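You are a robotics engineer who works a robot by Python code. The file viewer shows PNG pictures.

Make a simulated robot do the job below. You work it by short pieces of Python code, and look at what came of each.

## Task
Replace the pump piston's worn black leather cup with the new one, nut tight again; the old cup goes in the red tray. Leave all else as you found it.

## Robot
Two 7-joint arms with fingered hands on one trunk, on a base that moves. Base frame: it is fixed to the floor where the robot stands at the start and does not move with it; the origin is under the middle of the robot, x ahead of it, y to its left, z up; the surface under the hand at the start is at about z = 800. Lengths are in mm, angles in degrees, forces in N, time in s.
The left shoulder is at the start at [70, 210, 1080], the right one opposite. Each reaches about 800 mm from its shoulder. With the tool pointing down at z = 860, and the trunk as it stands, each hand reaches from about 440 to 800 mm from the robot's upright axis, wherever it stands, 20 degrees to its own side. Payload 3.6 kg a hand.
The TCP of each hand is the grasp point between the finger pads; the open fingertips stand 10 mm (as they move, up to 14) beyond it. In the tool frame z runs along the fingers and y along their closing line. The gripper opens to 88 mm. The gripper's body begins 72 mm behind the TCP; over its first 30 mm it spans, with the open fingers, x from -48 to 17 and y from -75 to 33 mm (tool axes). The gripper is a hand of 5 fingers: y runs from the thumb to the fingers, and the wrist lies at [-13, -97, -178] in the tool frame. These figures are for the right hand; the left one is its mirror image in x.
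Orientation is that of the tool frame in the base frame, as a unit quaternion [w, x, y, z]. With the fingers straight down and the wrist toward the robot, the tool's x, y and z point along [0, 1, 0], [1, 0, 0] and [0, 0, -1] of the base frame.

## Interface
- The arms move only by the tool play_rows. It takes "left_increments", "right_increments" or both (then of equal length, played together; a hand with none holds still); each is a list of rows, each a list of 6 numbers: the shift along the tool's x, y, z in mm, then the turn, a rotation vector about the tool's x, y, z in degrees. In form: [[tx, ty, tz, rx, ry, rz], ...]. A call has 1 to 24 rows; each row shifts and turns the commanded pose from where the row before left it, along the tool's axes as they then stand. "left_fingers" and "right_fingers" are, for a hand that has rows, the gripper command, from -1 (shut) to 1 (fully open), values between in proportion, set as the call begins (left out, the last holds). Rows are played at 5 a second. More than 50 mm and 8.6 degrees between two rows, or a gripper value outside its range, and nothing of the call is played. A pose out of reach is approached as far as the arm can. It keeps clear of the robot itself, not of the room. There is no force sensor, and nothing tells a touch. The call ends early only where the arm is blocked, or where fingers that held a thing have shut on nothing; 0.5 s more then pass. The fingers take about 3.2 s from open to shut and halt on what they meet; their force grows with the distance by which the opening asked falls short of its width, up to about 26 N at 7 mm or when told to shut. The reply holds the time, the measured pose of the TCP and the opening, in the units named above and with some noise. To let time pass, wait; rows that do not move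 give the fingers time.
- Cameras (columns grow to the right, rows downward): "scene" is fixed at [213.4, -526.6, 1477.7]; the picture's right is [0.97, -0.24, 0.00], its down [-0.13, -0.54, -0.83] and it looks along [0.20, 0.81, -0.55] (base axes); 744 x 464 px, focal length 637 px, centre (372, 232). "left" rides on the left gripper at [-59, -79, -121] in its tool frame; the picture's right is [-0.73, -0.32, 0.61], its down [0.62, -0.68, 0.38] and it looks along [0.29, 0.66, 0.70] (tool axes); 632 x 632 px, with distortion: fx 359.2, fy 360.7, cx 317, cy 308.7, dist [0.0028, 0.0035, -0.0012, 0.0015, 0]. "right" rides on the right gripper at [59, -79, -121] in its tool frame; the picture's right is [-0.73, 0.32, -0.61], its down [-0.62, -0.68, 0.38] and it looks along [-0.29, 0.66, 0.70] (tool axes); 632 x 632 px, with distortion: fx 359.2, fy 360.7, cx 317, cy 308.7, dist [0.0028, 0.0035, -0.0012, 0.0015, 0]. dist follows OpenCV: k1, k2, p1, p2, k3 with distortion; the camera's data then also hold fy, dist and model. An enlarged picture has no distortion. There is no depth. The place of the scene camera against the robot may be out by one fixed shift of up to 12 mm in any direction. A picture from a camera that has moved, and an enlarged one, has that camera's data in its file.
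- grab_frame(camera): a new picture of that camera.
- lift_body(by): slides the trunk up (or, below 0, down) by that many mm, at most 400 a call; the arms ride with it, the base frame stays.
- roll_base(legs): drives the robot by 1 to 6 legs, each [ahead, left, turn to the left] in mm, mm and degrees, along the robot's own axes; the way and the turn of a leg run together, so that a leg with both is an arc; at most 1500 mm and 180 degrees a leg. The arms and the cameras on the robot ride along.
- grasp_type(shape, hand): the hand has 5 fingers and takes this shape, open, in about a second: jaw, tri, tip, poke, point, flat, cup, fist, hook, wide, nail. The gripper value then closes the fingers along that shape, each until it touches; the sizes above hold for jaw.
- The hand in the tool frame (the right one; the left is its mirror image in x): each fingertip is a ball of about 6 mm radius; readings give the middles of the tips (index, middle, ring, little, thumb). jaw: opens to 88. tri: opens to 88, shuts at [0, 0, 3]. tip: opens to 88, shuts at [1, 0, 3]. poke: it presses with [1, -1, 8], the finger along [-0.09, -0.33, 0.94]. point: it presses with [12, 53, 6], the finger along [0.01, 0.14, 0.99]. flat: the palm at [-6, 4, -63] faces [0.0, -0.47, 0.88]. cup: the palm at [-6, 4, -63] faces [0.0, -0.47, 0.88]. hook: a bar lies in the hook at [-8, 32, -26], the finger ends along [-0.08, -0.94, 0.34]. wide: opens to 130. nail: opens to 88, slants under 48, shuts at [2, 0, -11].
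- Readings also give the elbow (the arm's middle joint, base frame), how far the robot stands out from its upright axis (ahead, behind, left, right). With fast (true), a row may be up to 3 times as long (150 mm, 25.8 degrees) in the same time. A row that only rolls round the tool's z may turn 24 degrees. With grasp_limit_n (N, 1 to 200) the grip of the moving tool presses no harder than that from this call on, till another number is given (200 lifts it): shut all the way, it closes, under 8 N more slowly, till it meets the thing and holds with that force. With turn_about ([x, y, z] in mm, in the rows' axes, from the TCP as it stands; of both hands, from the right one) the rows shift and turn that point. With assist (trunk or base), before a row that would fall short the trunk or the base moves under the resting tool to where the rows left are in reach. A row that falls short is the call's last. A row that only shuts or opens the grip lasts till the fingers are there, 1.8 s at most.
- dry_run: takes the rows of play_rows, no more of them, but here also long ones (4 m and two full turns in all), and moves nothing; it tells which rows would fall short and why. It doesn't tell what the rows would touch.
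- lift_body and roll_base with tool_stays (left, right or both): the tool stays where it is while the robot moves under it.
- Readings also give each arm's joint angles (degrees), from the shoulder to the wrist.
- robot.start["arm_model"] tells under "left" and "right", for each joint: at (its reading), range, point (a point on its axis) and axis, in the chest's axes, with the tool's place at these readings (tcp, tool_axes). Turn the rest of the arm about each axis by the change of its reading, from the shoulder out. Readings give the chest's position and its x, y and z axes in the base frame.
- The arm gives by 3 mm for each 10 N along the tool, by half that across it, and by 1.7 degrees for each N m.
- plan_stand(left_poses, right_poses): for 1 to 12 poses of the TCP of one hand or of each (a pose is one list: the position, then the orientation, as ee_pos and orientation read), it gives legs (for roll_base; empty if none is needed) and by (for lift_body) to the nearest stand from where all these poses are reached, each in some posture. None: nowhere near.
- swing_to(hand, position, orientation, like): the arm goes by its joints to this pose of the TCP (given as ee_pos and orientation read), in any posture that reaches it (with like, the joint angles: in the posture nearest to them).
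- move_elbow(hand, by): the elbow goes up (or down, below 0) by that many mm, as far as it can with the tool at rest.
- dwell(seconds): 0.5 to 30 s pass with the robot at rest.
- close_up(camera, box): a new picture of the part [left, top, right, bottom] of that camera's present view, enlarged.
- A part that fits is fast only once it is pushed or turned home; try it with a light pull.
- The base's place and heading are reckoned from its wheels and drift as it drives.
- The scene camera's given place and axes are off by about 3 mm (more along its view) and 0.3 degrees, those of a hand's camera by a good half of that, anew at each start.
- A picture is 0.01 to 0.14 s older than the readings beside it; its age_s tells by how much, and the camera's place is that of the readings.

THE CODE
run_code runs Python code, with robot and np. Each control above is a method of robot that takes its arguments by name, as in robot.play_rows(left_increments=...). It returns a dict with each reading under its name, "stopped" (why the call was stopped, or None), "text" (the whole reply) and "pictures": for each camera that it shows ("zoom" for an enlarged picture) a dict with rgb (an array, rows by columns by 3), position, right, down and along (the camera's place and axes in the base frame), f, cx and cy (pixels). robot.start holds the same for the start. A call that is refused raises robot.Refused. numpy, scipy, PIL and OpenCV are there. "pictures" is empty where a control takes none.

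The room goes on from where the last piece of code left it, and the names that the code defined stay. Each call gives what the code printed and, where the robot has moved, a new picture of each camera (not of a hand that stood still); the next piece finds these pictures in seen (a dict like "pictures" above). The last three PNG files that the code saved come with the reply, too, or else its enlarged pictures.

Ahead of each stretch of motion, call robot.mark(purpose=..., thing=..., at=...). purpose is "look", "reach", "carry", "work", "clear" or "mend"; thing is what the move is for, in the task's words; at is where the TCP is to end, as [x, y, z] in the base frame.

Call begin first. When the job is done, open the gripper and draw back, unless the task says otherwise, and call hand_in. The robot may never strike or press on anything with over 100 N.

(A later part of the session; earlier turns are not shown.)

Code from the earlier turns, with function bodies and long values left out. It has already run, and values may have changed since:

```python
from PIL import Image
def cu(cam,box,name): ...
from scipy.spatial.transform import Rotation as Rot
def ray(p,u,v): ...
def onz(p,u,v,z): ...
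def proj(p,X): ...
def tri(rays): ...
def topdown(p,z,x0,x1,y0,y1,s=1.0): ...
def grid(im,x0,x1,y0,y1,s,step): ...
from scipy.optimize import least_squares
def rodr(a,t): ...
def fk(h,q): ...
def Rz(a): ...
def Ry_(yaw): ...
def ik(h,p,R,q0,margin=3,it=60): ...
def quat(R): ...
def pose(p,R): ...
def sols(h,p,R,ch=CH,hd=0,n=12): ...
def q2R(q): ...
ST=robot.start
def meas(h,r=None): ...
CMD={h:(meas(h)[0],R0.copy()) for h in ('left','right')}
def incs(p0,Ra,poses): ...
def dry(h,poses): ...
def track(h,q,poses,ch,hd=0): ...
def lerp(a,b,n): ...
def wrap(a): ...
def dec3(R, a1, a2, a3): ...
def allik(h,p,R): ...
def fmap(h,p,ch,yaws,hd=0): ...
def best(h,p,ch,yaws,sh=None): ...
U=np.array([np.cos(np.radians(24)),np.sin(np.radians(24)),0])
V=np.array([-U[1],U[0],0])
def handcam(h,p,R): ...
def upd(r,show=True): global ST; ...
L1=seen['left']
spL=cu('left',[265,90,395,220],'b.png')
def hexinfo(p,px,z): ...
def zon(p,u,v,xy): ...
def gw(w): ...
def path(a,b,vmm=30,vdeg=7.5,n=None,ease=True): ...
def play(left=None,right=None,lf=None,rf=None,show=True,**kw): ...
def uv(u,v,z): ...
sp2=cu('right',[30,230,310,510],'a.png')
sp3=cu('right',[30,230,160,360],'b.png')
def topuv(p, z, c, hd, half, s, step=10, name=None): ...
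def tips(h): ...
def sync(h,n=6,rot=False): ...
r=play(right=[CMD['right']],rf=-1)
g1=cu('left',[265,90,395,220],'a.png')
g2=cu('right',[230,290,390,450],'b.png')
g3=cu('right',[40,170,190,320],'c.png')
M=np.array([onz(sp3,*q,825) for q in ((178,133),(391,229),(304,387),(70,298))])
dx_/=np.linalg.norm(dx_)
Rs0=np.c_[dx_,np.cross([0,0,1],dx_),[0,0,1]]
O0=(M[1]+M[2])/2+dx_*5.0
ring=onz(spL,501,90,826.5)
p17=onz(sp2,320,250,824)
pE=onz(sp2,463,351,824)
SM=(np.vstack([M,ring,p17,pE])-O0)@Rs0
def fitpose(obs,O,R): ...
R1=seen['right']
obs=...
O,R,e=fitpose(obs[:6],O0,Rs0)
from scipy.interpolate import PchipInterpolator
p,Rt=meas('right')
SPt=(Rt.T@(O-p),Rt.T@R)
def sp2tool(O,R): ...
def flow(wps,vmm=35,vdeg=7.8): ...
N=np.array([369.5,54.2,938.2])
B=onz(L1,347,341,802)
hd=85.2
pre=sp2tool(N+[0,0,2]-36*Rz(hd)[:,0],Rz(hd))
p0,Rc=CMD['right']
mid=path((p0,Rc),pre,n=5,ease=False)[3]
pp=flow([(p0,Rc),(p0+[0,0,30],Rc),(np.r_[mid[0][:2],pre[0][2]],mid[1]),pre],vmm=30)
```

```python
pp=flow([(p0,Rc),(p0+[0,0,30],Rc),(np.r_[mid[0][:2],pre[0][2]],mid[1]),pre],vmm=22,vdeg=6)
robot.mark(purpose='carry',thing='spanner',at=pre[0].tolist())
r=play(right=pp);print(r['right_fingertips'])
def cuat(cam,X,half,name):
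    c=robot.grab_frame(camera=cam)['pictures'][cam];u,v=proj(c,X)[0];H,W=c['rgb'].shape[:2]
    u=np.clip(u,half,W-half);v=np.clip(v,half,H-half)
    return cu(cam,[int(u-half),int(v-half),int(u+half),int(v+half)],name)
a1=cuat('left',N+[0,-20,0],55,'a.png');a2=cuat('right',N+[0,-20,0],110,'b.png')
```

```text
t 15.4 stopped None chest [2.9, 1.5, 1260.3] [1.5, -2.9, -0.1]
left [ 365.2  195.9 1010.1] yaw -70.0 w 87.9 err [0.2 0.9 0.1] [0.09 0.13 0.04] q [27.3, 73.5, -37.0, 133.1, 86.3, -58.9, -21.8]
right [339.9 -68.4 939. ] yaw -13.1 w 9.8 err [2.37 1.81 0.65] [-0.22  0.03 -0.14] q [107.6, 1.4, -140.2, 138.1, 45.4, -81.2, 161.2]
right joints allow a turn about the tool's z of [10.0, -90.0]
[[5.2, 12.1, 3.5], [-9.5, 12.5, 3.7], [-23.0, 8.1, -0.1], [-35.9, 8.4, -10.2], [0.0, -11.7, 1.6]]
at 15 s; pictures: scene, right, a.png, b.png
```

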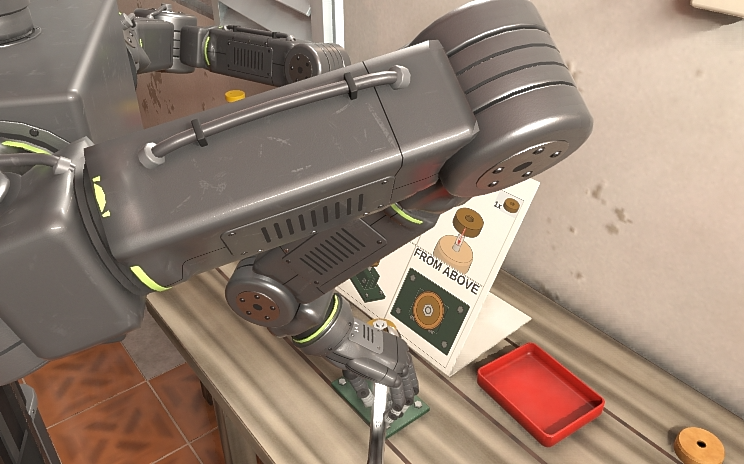

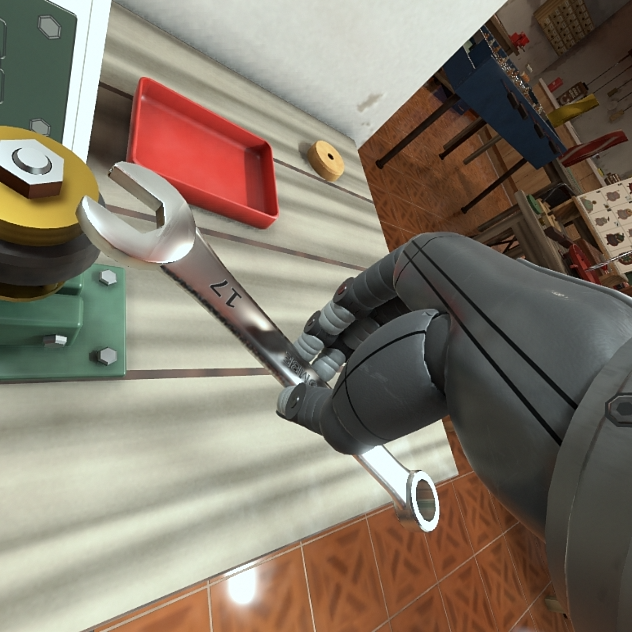

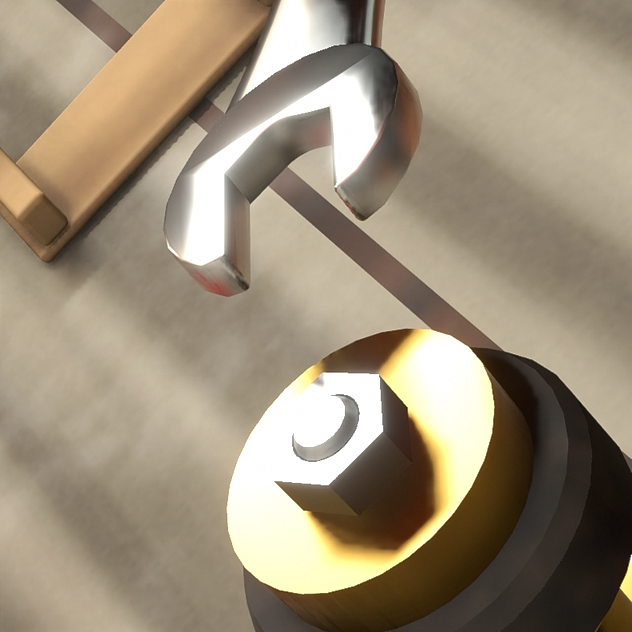

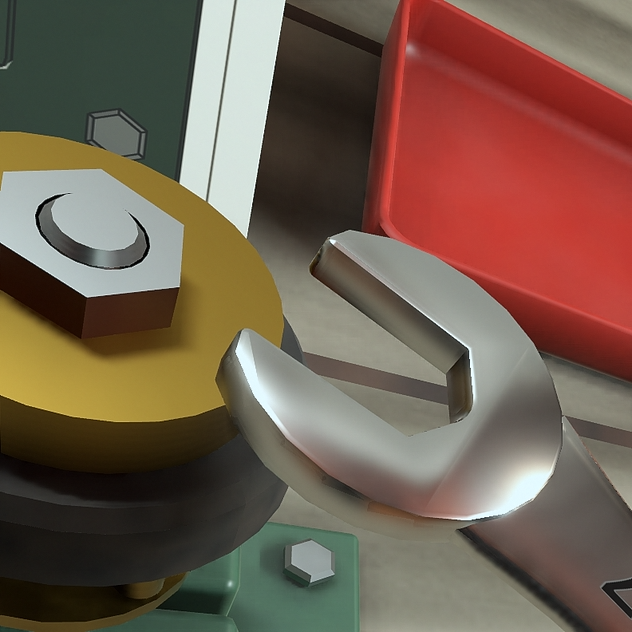

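```python
R2=seen['right']
a3=cu('right',[385,455,465,535],'a.png');a4=cu('right',[255,320,365,430],'b.png');a5=cuat('left',meas('right')[0],75,'c.png')
obs=[(a2,0,(330,241)),(a2,1,(470,347)),(a2,2,(410,436)),(a2,3,(247,328)),(R2,4,(424,501)),(R2,5,(226,295)),(a1,0,(223,257)),(a1,1,(226,172)),(a1,2,(331,106)),(a1,3,(336,187))]
for ob in (obs,obs[:6]):
    O,R,e=fitpose(ob,N+[0,-36,2],Rz(85));print(O,Rot.from_matrix(R@Rz(-15)).as_euler('ZYX',degrees=True),e)
hexR=[(3,171),(102,169),(184,229),(180,288),(87,298)]
HR=np.array([onz(a2,*q,938.2) for q in hexR]);print(HR,(HR[0]+HR[3])/2,(HR[1]+HR[4])/2,np.linalg.norm(np.diff(HR,axis=0),axis=1))
```

```text
[365.6   16.11 951.09] [72.52 -7.03  3.92] 0.5656673184796841
[363.8   15.98 953.23] [73.12 -7.79  5.39] 0.3830769797138473
[[371.13  59.47 938.2 ]
 [378.91  53.77 938.2 ]
 [377.39  44.05 938.2 ]
 [369.13  40.28 938.2 ]
 [361.34  45.88 938.2 ]] [370.13  49.88 938.2 ] [370.12  49.83 938.2 ] [9.64 9.85 9.08 9.59]
at 15 s; pictures: a.png, b.png, c.png
```

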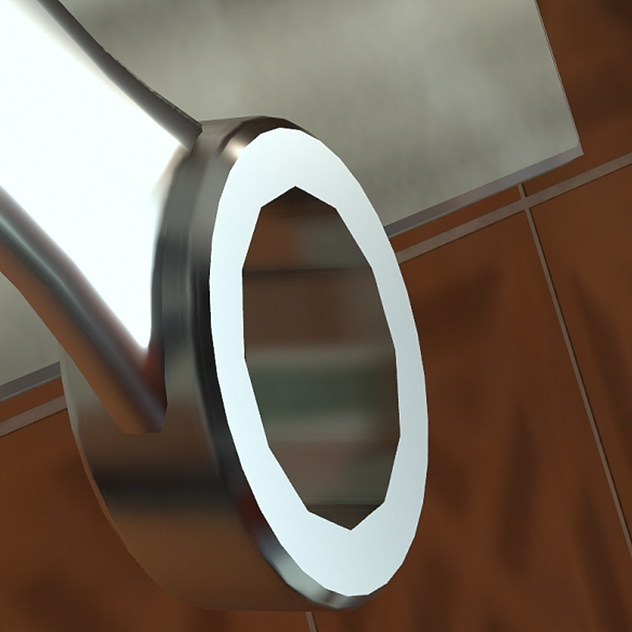

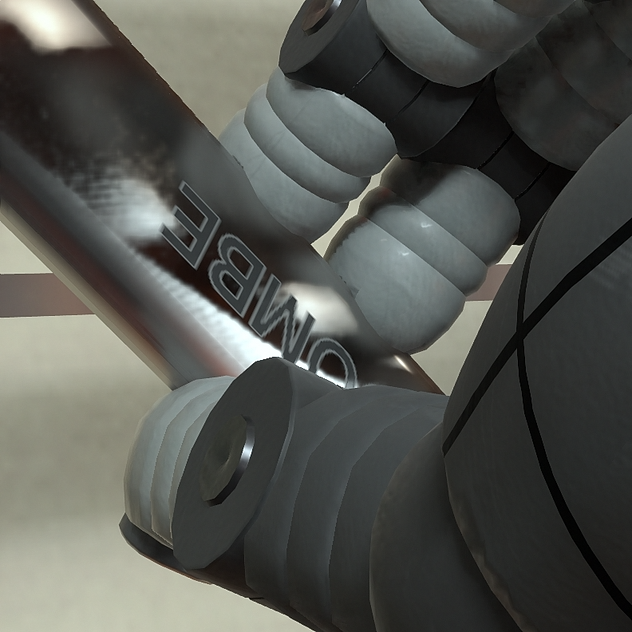

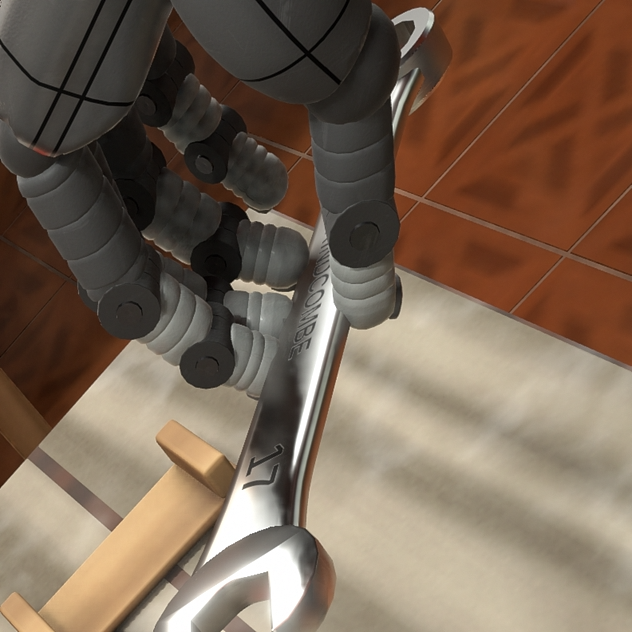

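```python
hexL1=[(322,372),(379,375),(383,432),(330,486),(274,481)]
cL1=(np.array(hexL1[0])+hexL1[3]+np.array(hexL1[1])+hexL1[4])/4
HL=np.array([onz(a1,*q,936) for q in hexL1]);print(HL)
def hexc(cam,px,z):
    H=np.array([onz(cam,*q,z) for q in px]);c=(H[0]+H[3]+H[1]+H[4])/4;o=np.array(cam['position'])
    print('ang',np.degrees(np.arctan2(*(H-c)[:,1::-1].T))%60,'AF',np.linalg.norm(H-c,axis=1).mean()*3**.5)
    return o,(c-o)/np.linalg.norm(c-o)
Nn,e=tri([hexc(a1,hexL1,936),hexc(a2,hexR,936)]);print(Nn,e)
J=np.array([tri([ray(obs[i][0],*obs[i][2]),ray(obs[i+6][0],*obs[i+6][2])])[0] for i in range(4)]);print(J,np.linalg.norm(J[1]-J[2]))
obs[4]=(a3,4,(320,360));obs.append((a4,6,(187,220)))
O,R,e=fitpose(obs,N+[0,-36,2],Rz(85));print(O,Rot.from_matrix(R@Rz(-15)).as_euler('ZYX',degrees=True),e)
O2=(J-SM[:4]@R.T).mean(0);print(O2,J-SM[:4]@R.T)
```

```text
[[371.12  41.22 936.  ]
 [363.    47.12 936.  ]
 [363.93  56.96 936.  ]
 [372.72  61.26 936.  ]
 [380.81  55.52 936.  ]]
ang [25.47 25.04 24.54 25.36 25.49] AF 17.18204037689
ang [24.04 24.05 21.35 24.04 24.31] AF 16.88394325773857
[372.18  50.77 935.55] [0.06288620381737019, 0.0628862038173971]
[[375.46  29.08 952.12]
 [374.28  10.88 950.24]
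 [356.87  11.29 950.61]
 [357.2   29.66 952.93]] 17.417710684788478
[365.71  16.16 951.01] [72.63 -6.77  3.85] 0.5379032908379089
[365.8   16.26 950.95] [[365.89  16.39 950.7 ]
 [365.63  16.06 951.18]
 [365.91  16.02 950.98]
 [365.75  16.58 950.93]]
at 15 s; pictures: none, as the robot has not moved
```

```python
N=Nn.copy()
p,Rt=meas('right');SPt=(Rt.T@(O2-p),Rt.T@R);CMD['right']=(p,Rt)
hd=84.7
tg=sp2tool(N+[0,0,0.8]-21*Rz(hd)[:,0],Rz(hd))
robot.mark(purpose='carry',thing='spanner onto nut',at=sp2tool(N,Rz(hd))[0].tolist())
pp=path(CMD['right'],tg,vmm=6,vdeg=3);print(dry('right',pp+[sp2tool(N,Rz(hd+a)) for a in (0,20,40,60,80)])['text'].split('\n')[0])
r=play(right=pp);print(r['right_fingertips'])
a1=cuat('left',N+[0,-12,0],45,'a.png');a2=cuat('right',N+[0,-12,0],100,'b.png')
def pair(c1,c2,z,c,hd,half=(35,25),s=10,name='c.png'):
    Image.fromarray(np.hstack([topuv(c1,z,c,hd,half,s),topuv(c2,z,c,hd,half,s)])).save(name)
pair(a1,a2,N[2],N,hd)
```

```text
every row is in reach
t 16.6 stopped None chest [2.6, 1.5, 1257.9] [1.5, -2.9, -0.1]
left [ 365.1  196.2 1010.1] yaw -70.0 w 87.9 err [0.1 1.2 0.1] [0.09 0.13 0.04] q [27.4, 73.5, -37.0, 133.1, 86.3, -59.1, -21.6]
right [339.  -55.  935.7] yaw -15.6 w 9.5 err [-0.86 -0.86  0.74] [ 0.24 -0.09  0.17] q [109.7, -10.5, -139.1, 132.0, 58.7, -81.2, 162.4]
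right joints allow a turn about the tool's z of [20.0, -100.0]
[[5.4, 12.2, 3.1], [-9.5, 12.5, 3.7], [-23.0, 8.1, -0.1], [-35.9, 8.4, -10.2], [0.0, -11.7, 1.6]]
at 17 s; pictures: scene, right, a.png, b.png, c.png
```

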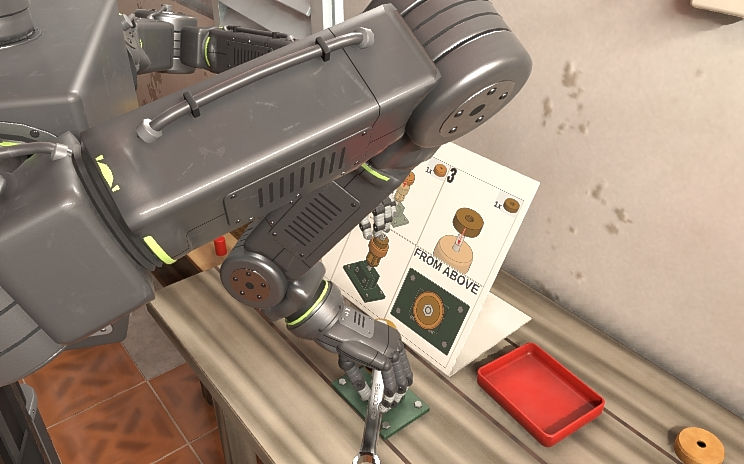

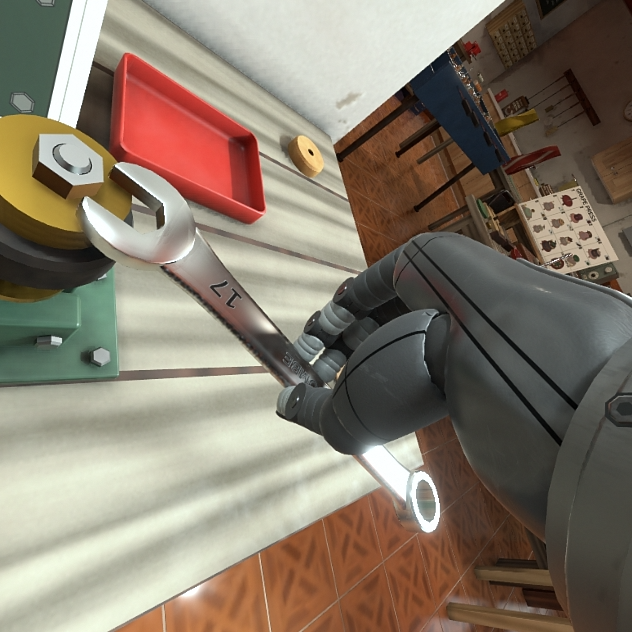

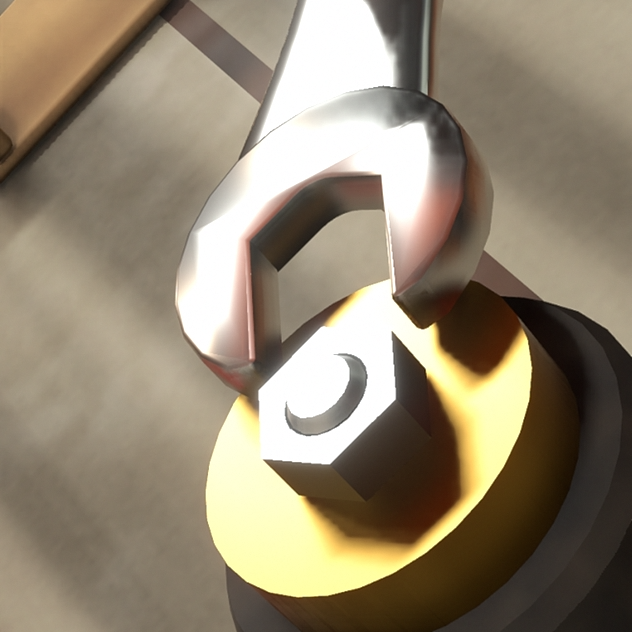

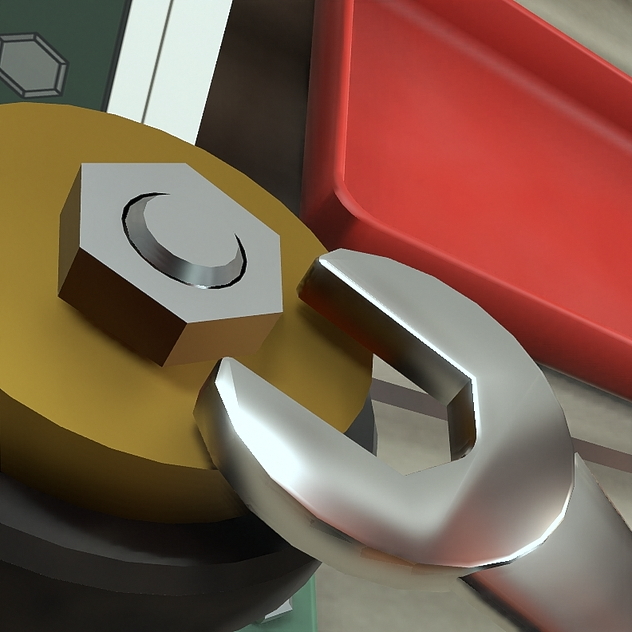

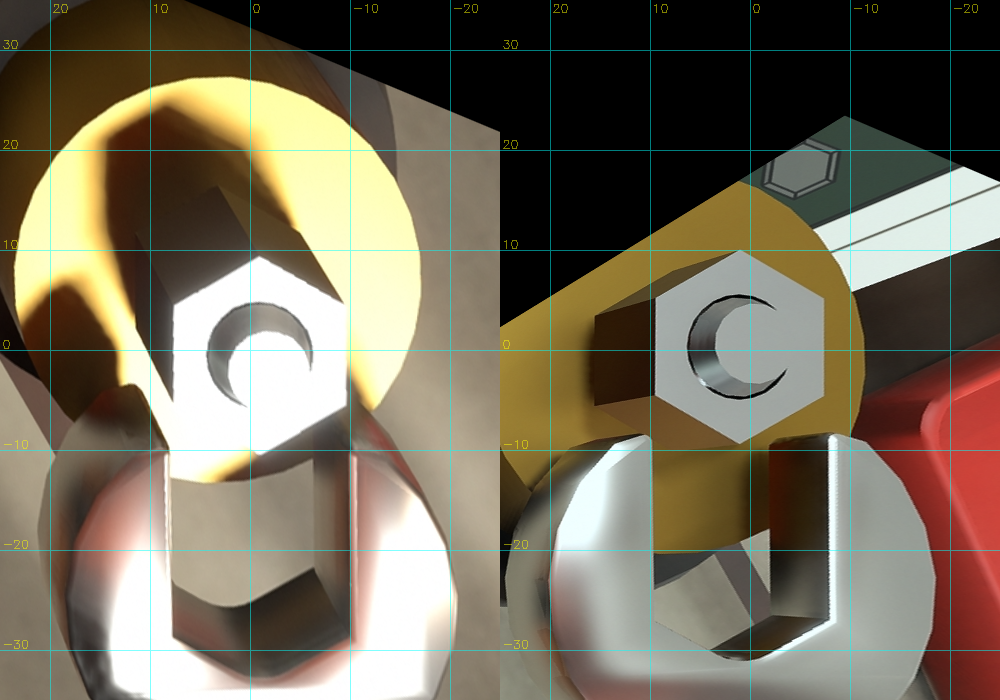

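```python
p0,Rc=CMD['right']
r=play(right=path(CMD['right'],(p0+21.2*Rz(hd)[:,0],Rc),vmm=5));print(r['right_fingertips'])
a1=cuat('left',N+[0,-5,0],45,'a.png');a2=cuat('right',N+[0,-5,0],100,'b.png');pair(a1,a2,N[2],N,hd)
```

```text
t 18.2 stopped None chest [2.6, 1.4, 1257.9] [1.5, -2.9, -0.1]
left [ 365.1  196.2 1010.1] yaw -70.0 w 87.9 err [0.1 1.2 0.1] [0.09 0.13 0.04] q [27.4, 73.5, -37.0, 133.2, 86.4, -59.1, -21.6]
right [341.3 -34.8 935. ] yaw -15.5 w 9.5 err [-0.52 -1.77  0.04] [ 0.24 -0.08  0.27] q [109.1, -12.2, -136.6, 128.6, 61.5, -81.5, 160.1]
right joints allow a turn about the tool's z of [20.0, -100.0]
[[5.4, 12.2, 3.1], [-9.5, 12.5, 3.7], [-23.0, 8.1, -0.1], [-35.9, 8.4, -10.2], [0.0, -11.7, 1.6]]
at 18 s; pictures: scene, right, a.png, b.png, c.png
```

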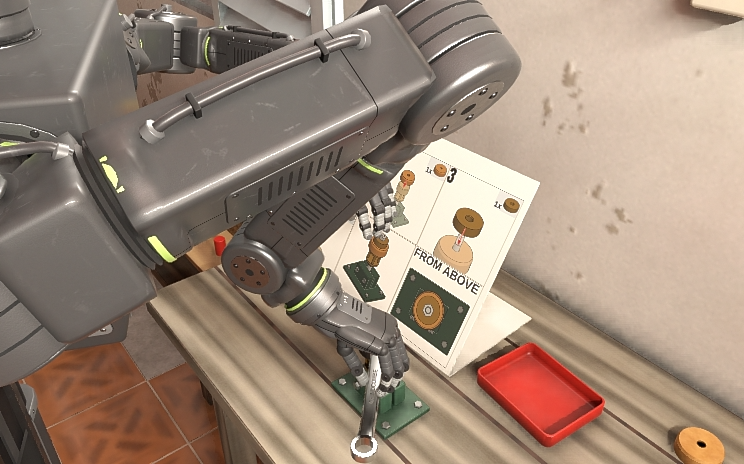

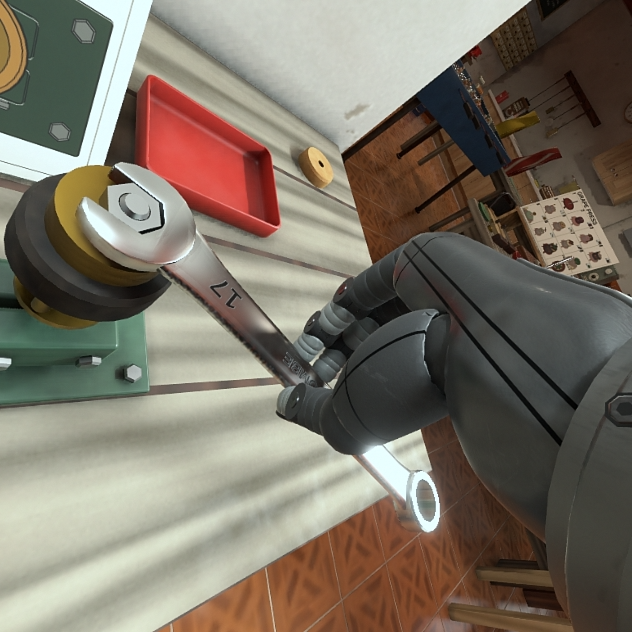

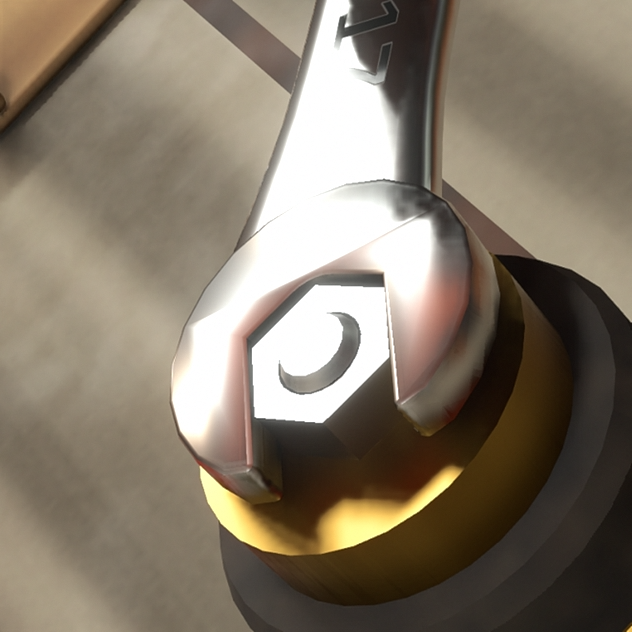

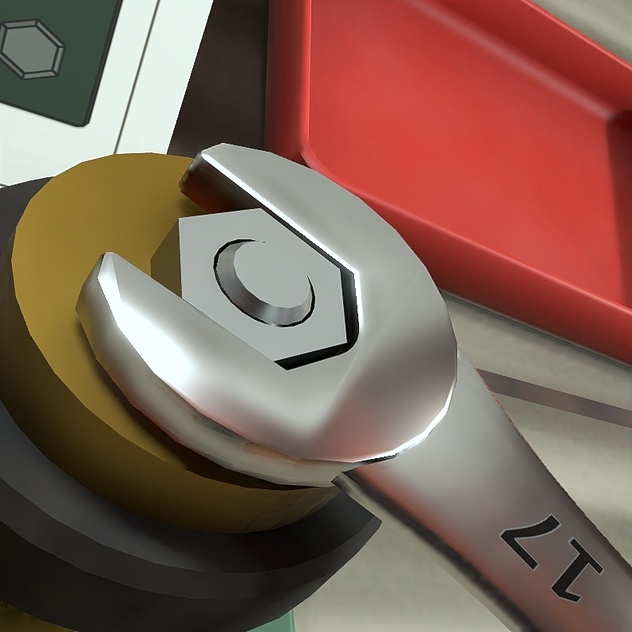

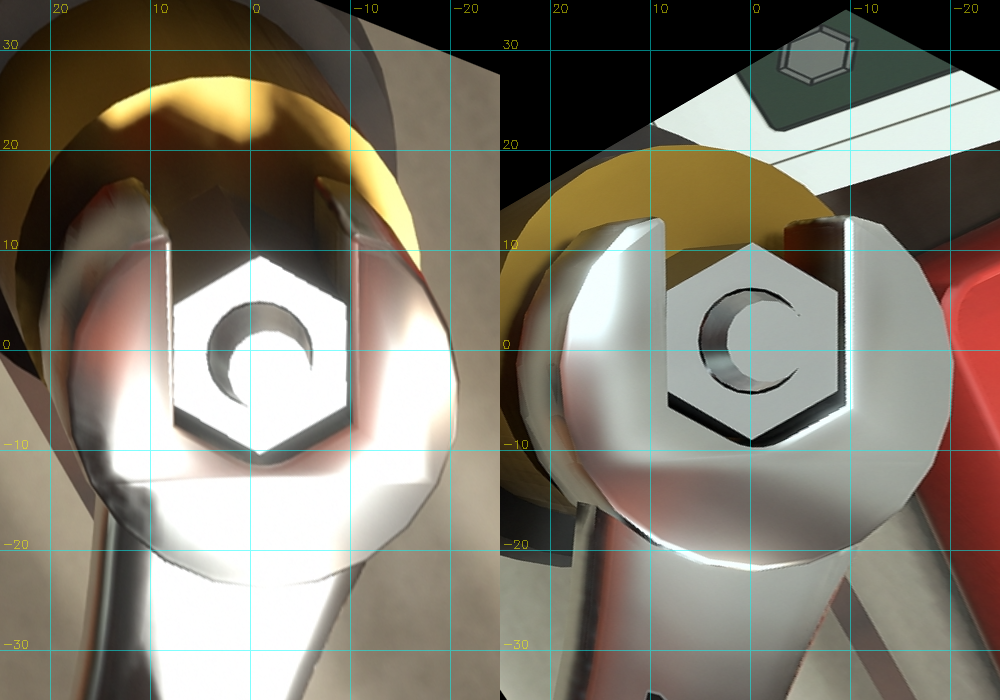

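```python
C=CMD['right'][0]+CMD['right'][1]@SPt[0]+0.7*Rz(hd)[:,0]
def arc(h,C,a,n,dz=0,start=None):
    p,R=start or CMD[h]
    return [(C+Rz(a*k/n)@(p-C)+[0,0,dz*k/n],Rz(a*k/n)@R) for k in range(1,n+1)]
robot.mark(purpose='work',thing='nut',at=arc('right',C,60,1)[0][0].tolist())
r=play(right=arc('right',C,14,6));print(r['right_fingertips'])
a1=cuat('left',N,45,'a.png');a2=cuat('right',N,100,'b.png');pair(a1,a2,N[2],N,hd)
```

```text
t 19.9 stopped None chest [2.7, 1.4, 1258.4] [1.5, -2.9, -0.1]
left [ 365.2  196.4 1010.1] yaw -70.0 w 87.9 err [0.2 1.4 0.1] [0.09 0.13 0.04] q [27.3, 73.6, -37.0, 133.1, 86.3, -58.9, -21.7]
right [361.3 -38.4 935.6] yaw -1.8 w 10.3 err [-1.92 -0.52  0.64] [ 0.19 -0.2  -0.03] q [107.6, -4.5, -139.0, 131.5, 46.1, -80.7, 148.9]
right joints allow a turn about the tool's z of [30.0, -90.0]
[[5.4, 12.2, 3.1], [-8.0, 11.3, 2.3], [-23.0, 8.1, -0.1], [-35.9, 8.4, -10.2], [0.0, -11.7, 1.6]]
at 20 s; pictures: scene, right, a.png, b.png, c.png
```

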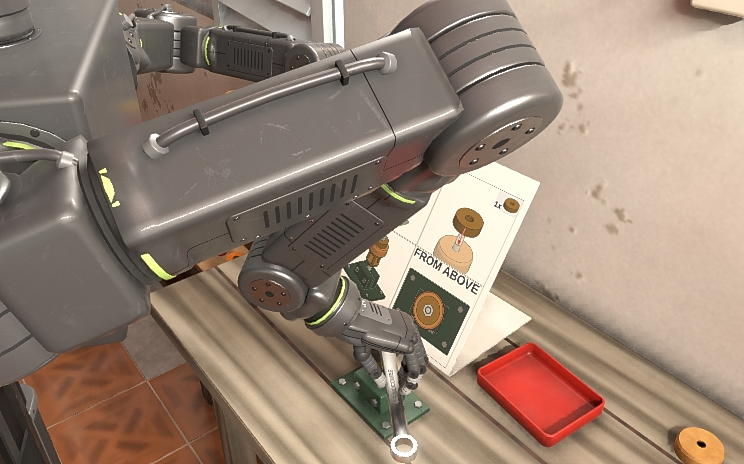

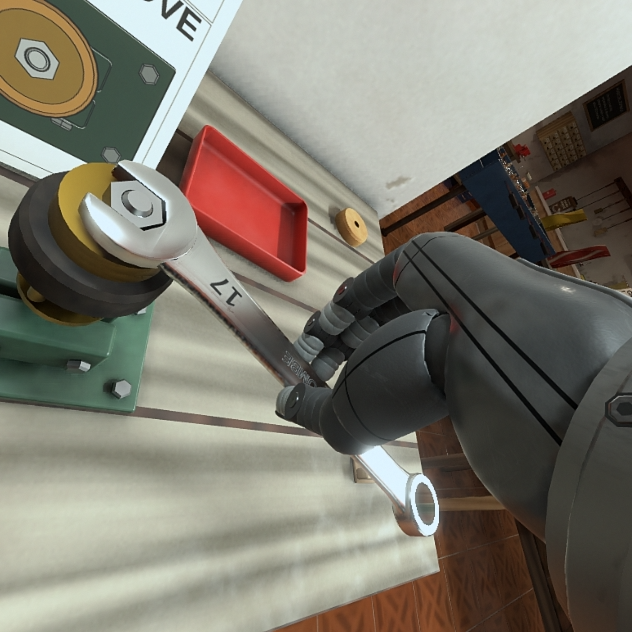

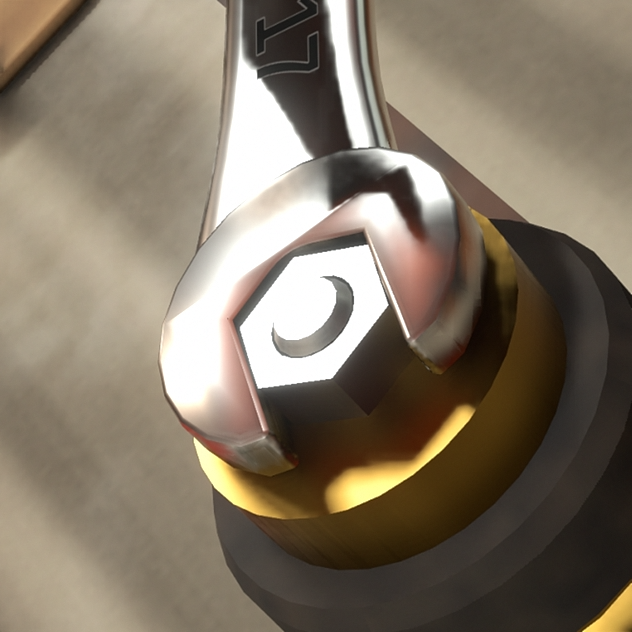

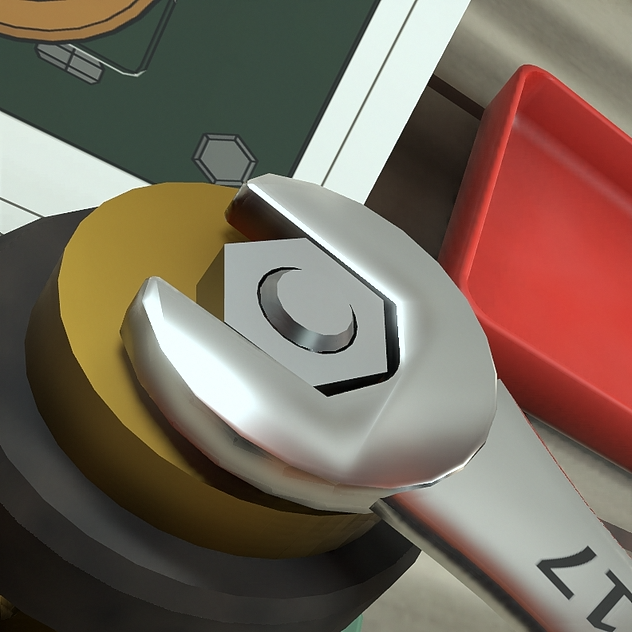

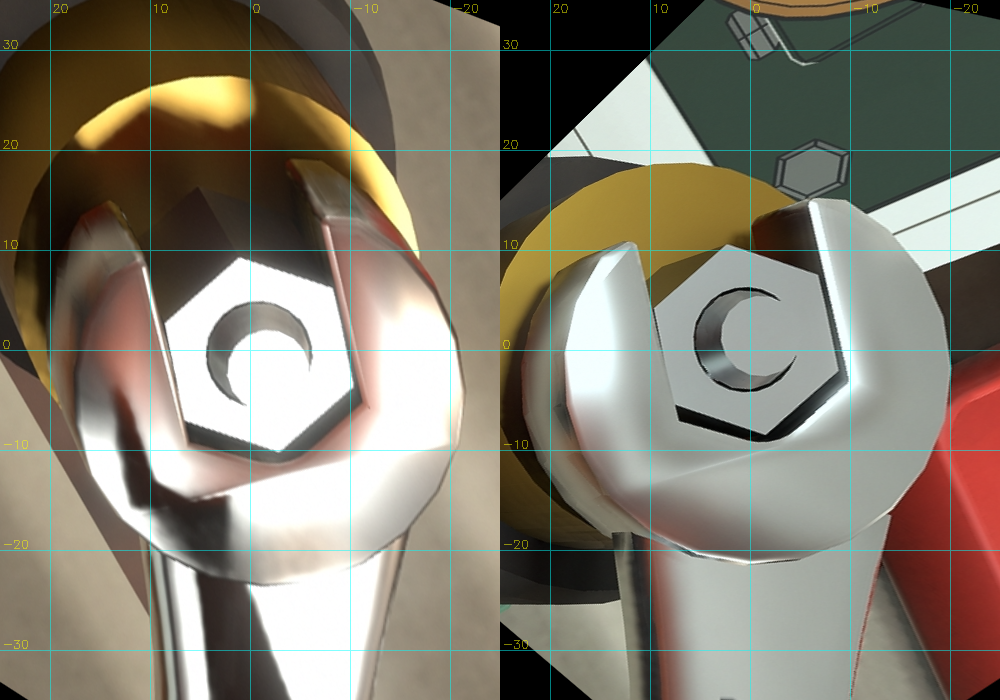

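```python
robot.mark(purpose='work',thing='nut',at=arc('right',C,90,1)[0][0].tolist())
r=play(right=arc('right',C,90,18));print(r['right_fingertips'])
a1=cuat('left',N,45,'a.png');a2=cuat('right',N,100,'b.png');pair(a1,a2,N[2],N,hd+102)
```

```text
!! t: 22.9
left_ee_pos: [365.0, 195.9, 1010.0]
left_orientation: [-0.001, 0.985, 0.174, -0.001]
left_width: 87.9
left_shape: jaw
left_fingertips: [[-4.9, 48.9, 1.8], [9.5, 50.9, 3.3], [22.3, 50.7, 0.7], [36.4, 47.6, -15.9], [0.6, -49.3, 0.3]]
left_joint angles: [26.9, 73.6, -37.2, 132.9, 86.0, -58.5, -22.0]
left_elbow: [138.9, 499.7, 1182.5]
right_ee_pos: [438.0, -8.8, 936.2]
right_orientation: [0.077, 0.329, 0.941, 0.021]
right_width: 0.0
right_shape: jaw
right_fingertips: [[6.0, 4.3, 4.0], [-8.4, 3.8, 2.7], [-23.0, 1.7, -0.3], [-35.7, 3.5, -10.1], [-0.8, 0.1, 1.5]]
right_joint angles: [97.2, 26.1, -130.8, 120.2, 18.6, -41.0, 82.3]
right_elbow: [355.1, -324.4, 1280.1]
right joints allow a turn about the tool's z of: [110.0, -40.0]
trunk travel left (down, up): [-799.0, 141.0]
robot x, y, heading: [1.5, -2.9, -0.1]
stands out: [483.0, 267.0, 574.0, 397.0]
chest position: [2.5, 0.8, 1262.6]
chest axes: [[1.0, 0.0, -0.0023], [0.0, 1.0, -0.0009], [0.0023, 0.0009, 1.0]]
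stopped in row 11 (right hand): the held thing left the tool; the commanded pose is now the measured one
t 22.9 stopped stopped in row 11 (right hand): the held thing left the tool; the commanded pose is now the measured one chest [2.5, 0.8, 1262.6] [1.5, -2.9, -0.1]
left [ 365.   195.9 1010. ] yaw -70.0 w 87.9 err [0.  0.9 0. ] [0.09 0.13 0.04] q [26.9, 73.6, -37.2, 132.9, 86.0, -58.5, -22.0]
right [438.   -8.8 936.2] yaw 51.8 w 0.0 err [-23.81 -51.42   1.24] [  0.16   0.31 -36.38] q [97.2, 26.1, -130.8, 120.2, 18.6, -41.0, 82.3]
right joints allow a turn about the tool's z of [110.0, -40.0]
stopped in row 11 (right hand) the held thing left the tool; the commanded pose is now the measured one
Traceback (most recent call last):
  File "code31", line 3, in <module>
    r=play(right=arc('right',C,90,18));print(r['right_fingertips'])
  File "code18", line 25, in play
    print('!!',r['text']);upd(r,True);raise RuntimeError('stopped')
                                      ^^^^^^^^^^^^^^^^^^^^^^^^^^^^^
RuntimeError: stopped
at 23 s; pictures: scene, right
```

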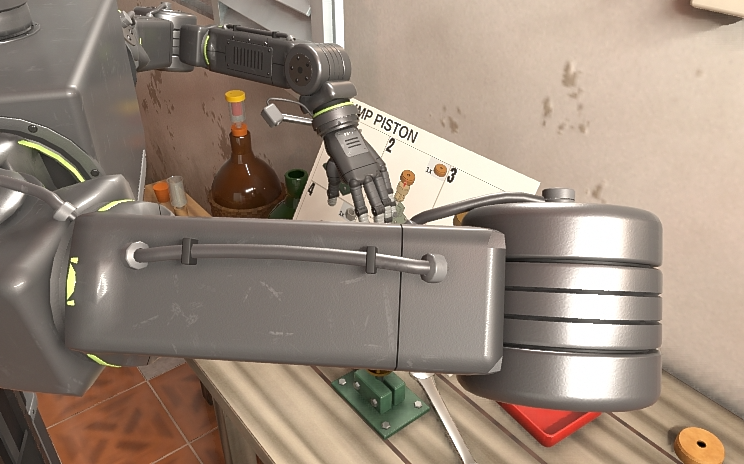

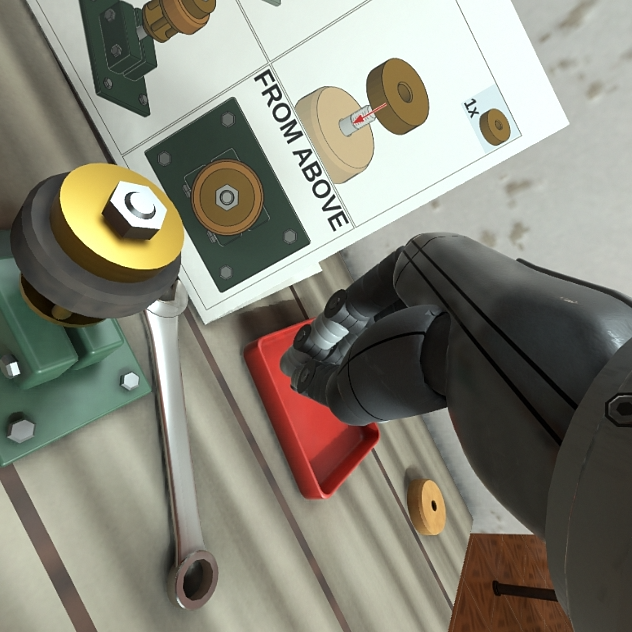

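```python
CMD['right']=meas('right')
R3=seen['right']
b1=cu('right',[20,280,350,620],'a.png')
L3=robot.grab_frame(camera='left')['pictures']['left'];Image.fromarray(L3['rgb']).save('b.png')
b2=cu('scene',[380,360,520,464],'c.png')
```

```text
at 23 s; pictures: a.png, b.png, c.png
```

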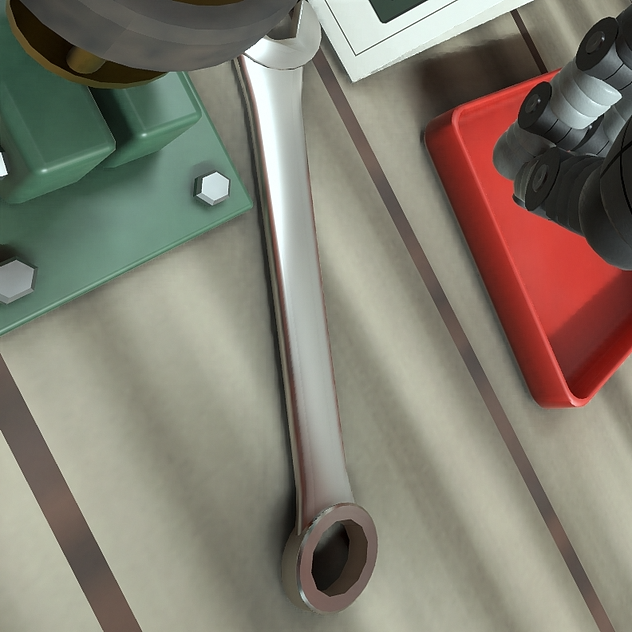

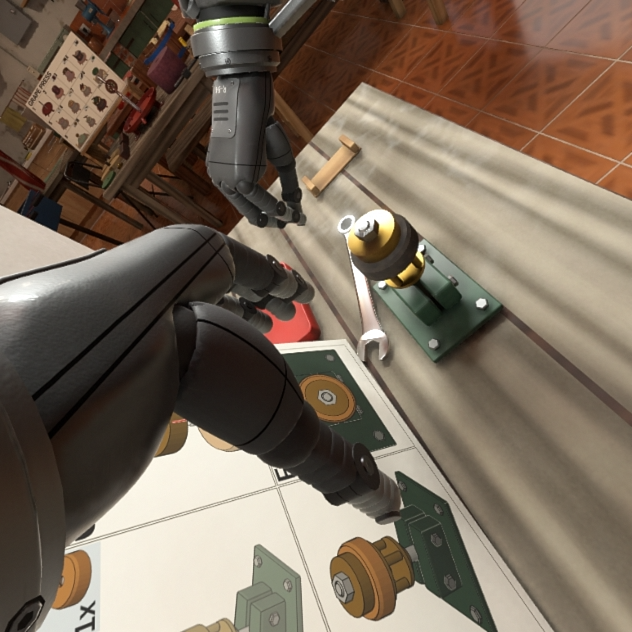

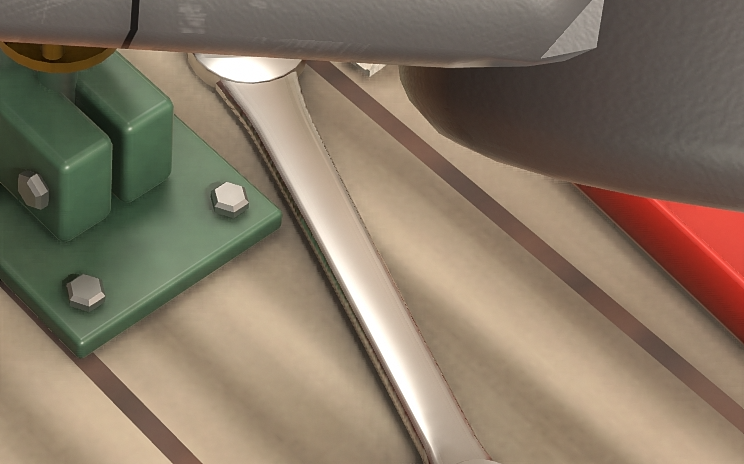

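```python
a1=cuat('left',N,45,'a.png');a2=cuat('right',N,70,'b.png');pair(a1,a2,N[2],N,84.7)
```

```text
at 23 s; pictures: a.png, b.png, c.png
```

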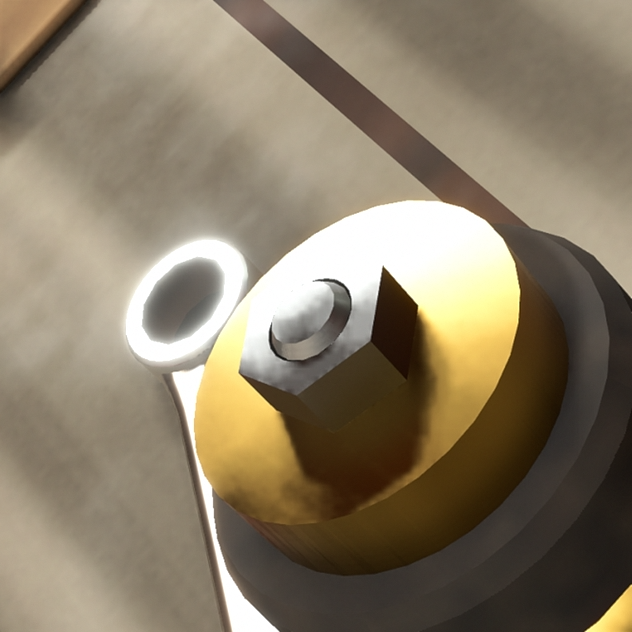

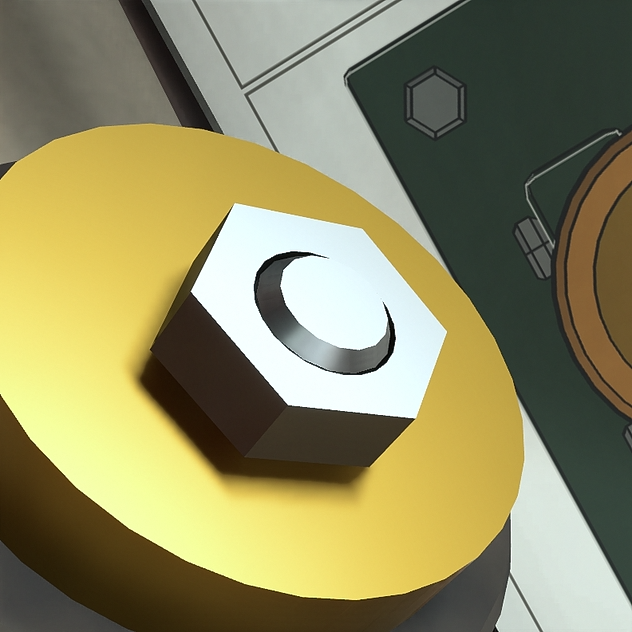

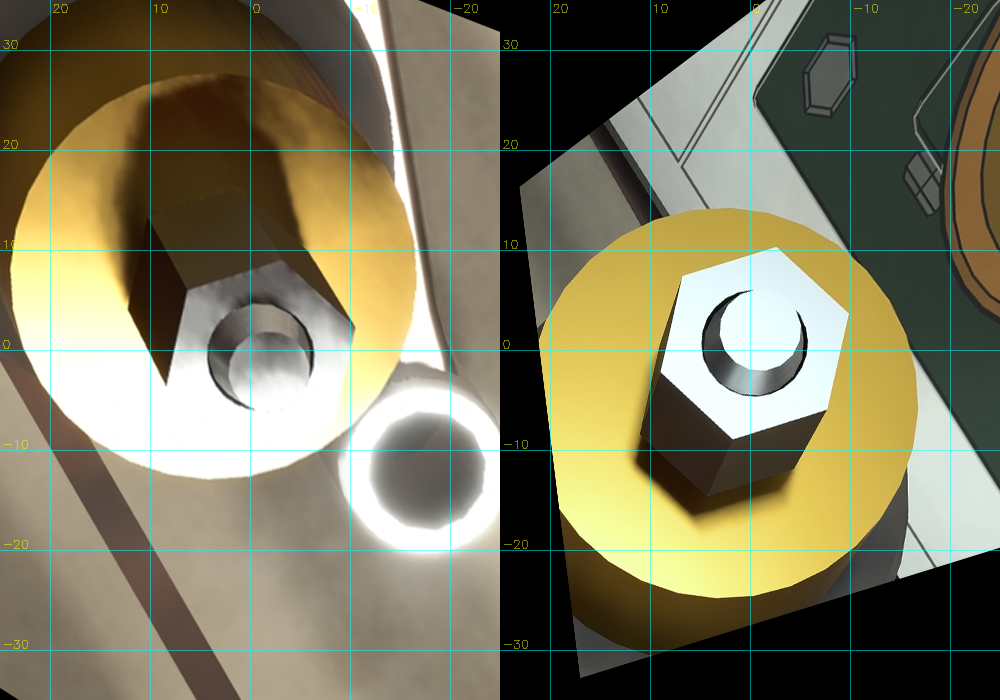

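```python
hexR=[(234,203),(363,228),(447,331),(415,419),(289,405)]
o,d=hexc(a2,hexR,935.7);print(o+d*(935.7-o[2])/d[2])
robot.mark(purpose='reach',thing='nut',at=[372.3,51,937])
r=upd(robot.grasp_type(shape='tri',hand='left'),False);print(r['left_fingertips'])
CMD['left']=(meas('left')[0],CMD['left'][1])
top=N+[0,0,30]
pl=path(CMD['left'],(top,Ry_(-198)),vdeg=8.2)
print(len(pl),dry('left',pl[1::2]+[pl[-1]]+[(N,Ry_(y)) for y in (-198,-168,-138,-108,-78,-48,-33,-18,-48,-78,-108,-138,-168,-198)])['text'])
RW=(np.array([405,-120,965.]),Ry_(65));print(dry('right',[RW])['text'],proj(handcam('right',*RW),N))
best('left',N,np.array(ST['chest position']),[-198,-168,-138,-108,-78,-48,-33,-18])
```

```text
ang [12.21 11.82 12.32 11.47 12.23] AF 17.08785159300352
[372.64  51.34 935.7 ]
[[-7.3, 49.1, 1.8], [6.8, 49.6, 3.3], [21.4, -5.7, -41.1], [31.1, -6.3, -45.9], [0.6, -49.3, 0.3]]
17 every row is in reach
left fingertips at the last pose, as now bent (base frame): [[328.0, 72.0, 933.0], [323.0, 59.0, 932.0], [372.0, 28.0, 977.0], [370.0, 18.0, 981.0], [420.0, 35.0, 934.0]]
every row is in reach
right fingertips at the last pose, as now bent (base frame): [[402.0, -113.0, 961.0], [415.0, -120.0, 962.0], [427.0, -128.0, 965.0], [439.0, -132.0, 975.0], [405.0, -122.0, 964.0]] [[238.2 125. ]]
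 -198 | b0 sw136 (120..148) m9 [ 104    2 -138   90  141  -71 -142]
 -168 | b0 sw124 (96..144) m17 [  99   16 -130   93  140  -64 -119]
 -138 | b0 sw108 (76..136) m26 [  89   31 -117  102  125  -55  -88]
 -108 | b0 sw92 (56..136) m32 [ 74  43 -99 112  99 -49 -49]
  -78 | b0 sw68 (44..132) m21 [ 42  46 -66 123  63 -60 -11]
  -48 | b0 sw64 (40..132) m13 [ 37  45 -67 131  34 -67  30]
  -33 | b0 sw76 (48..132) m10 [ 55  45 -88 134  25 -71  61]
  -18 | b0 sw108 (84..136) m10 [  91   30 -126  134   24  -71  107]
at 24 s; pictures: scene
```

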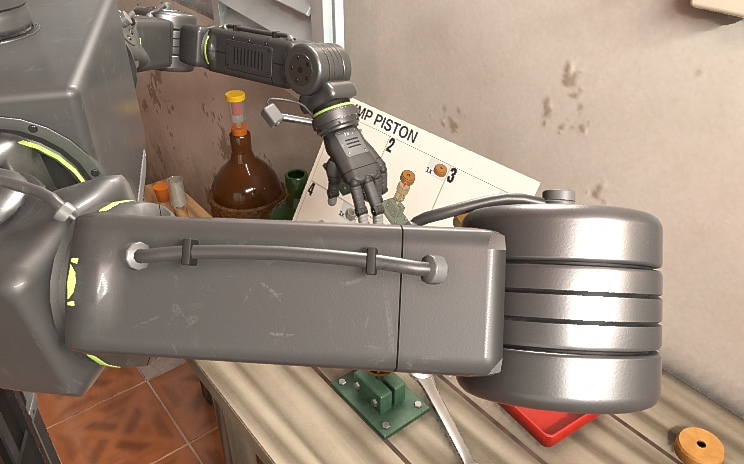

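```python
N=np.array([372.5,51.0,935.7])
pl=path(CMD['left'],(N+[0,0,22],Ry_(-198)),vdeg=8.2)
r=play(left=pl,right=path(CMD['right'],RW,vmm=22),lf=gw(30));print(r['left_fingertips'])
a1=cuat('left',N+[0,0,8],75,'a.png');a2=cuat('right',N+[0,0,8],60,'b.png');pair(a1,a2,N[2],N,0)
```

```text
t 28.5 stopped None chest [3.5, -0.7, 1262.3] [1.5, -2.9, -0.1]
left [373.   49.6 958.4] yaw 162.2 w 28.6 err [ 0.5 -1.4  0.7] [0.12 0.23 0.18] q [97.8, 10.7, -123.7, 92.3, 129.2, -80.6, -132.5]
right [ 404.1 -119.8  964.7] yaw 64.9 w 0.0 err [-0.9  0.2 -0.3] [ 0.34 -0.07 -0.07] q [114.6, 45.4, -146.2, 125.9, 56.3, -14.0, 32.7]
left joints allow a turn about the tool's z of [70.0, -100.0]
right joints allow a turn about the tool's z of [110.0, 0.0]
[[-6.5, 19.7, 4.0], [7.2, 21.2, 2.9], [20.9, -5.5, -45.6], [30.0, -7.8, -52.3], [-0.3, -22.3, 2.4]]
at 29 s; pictures: scene, right, left, a.png, b.png, c.png
```

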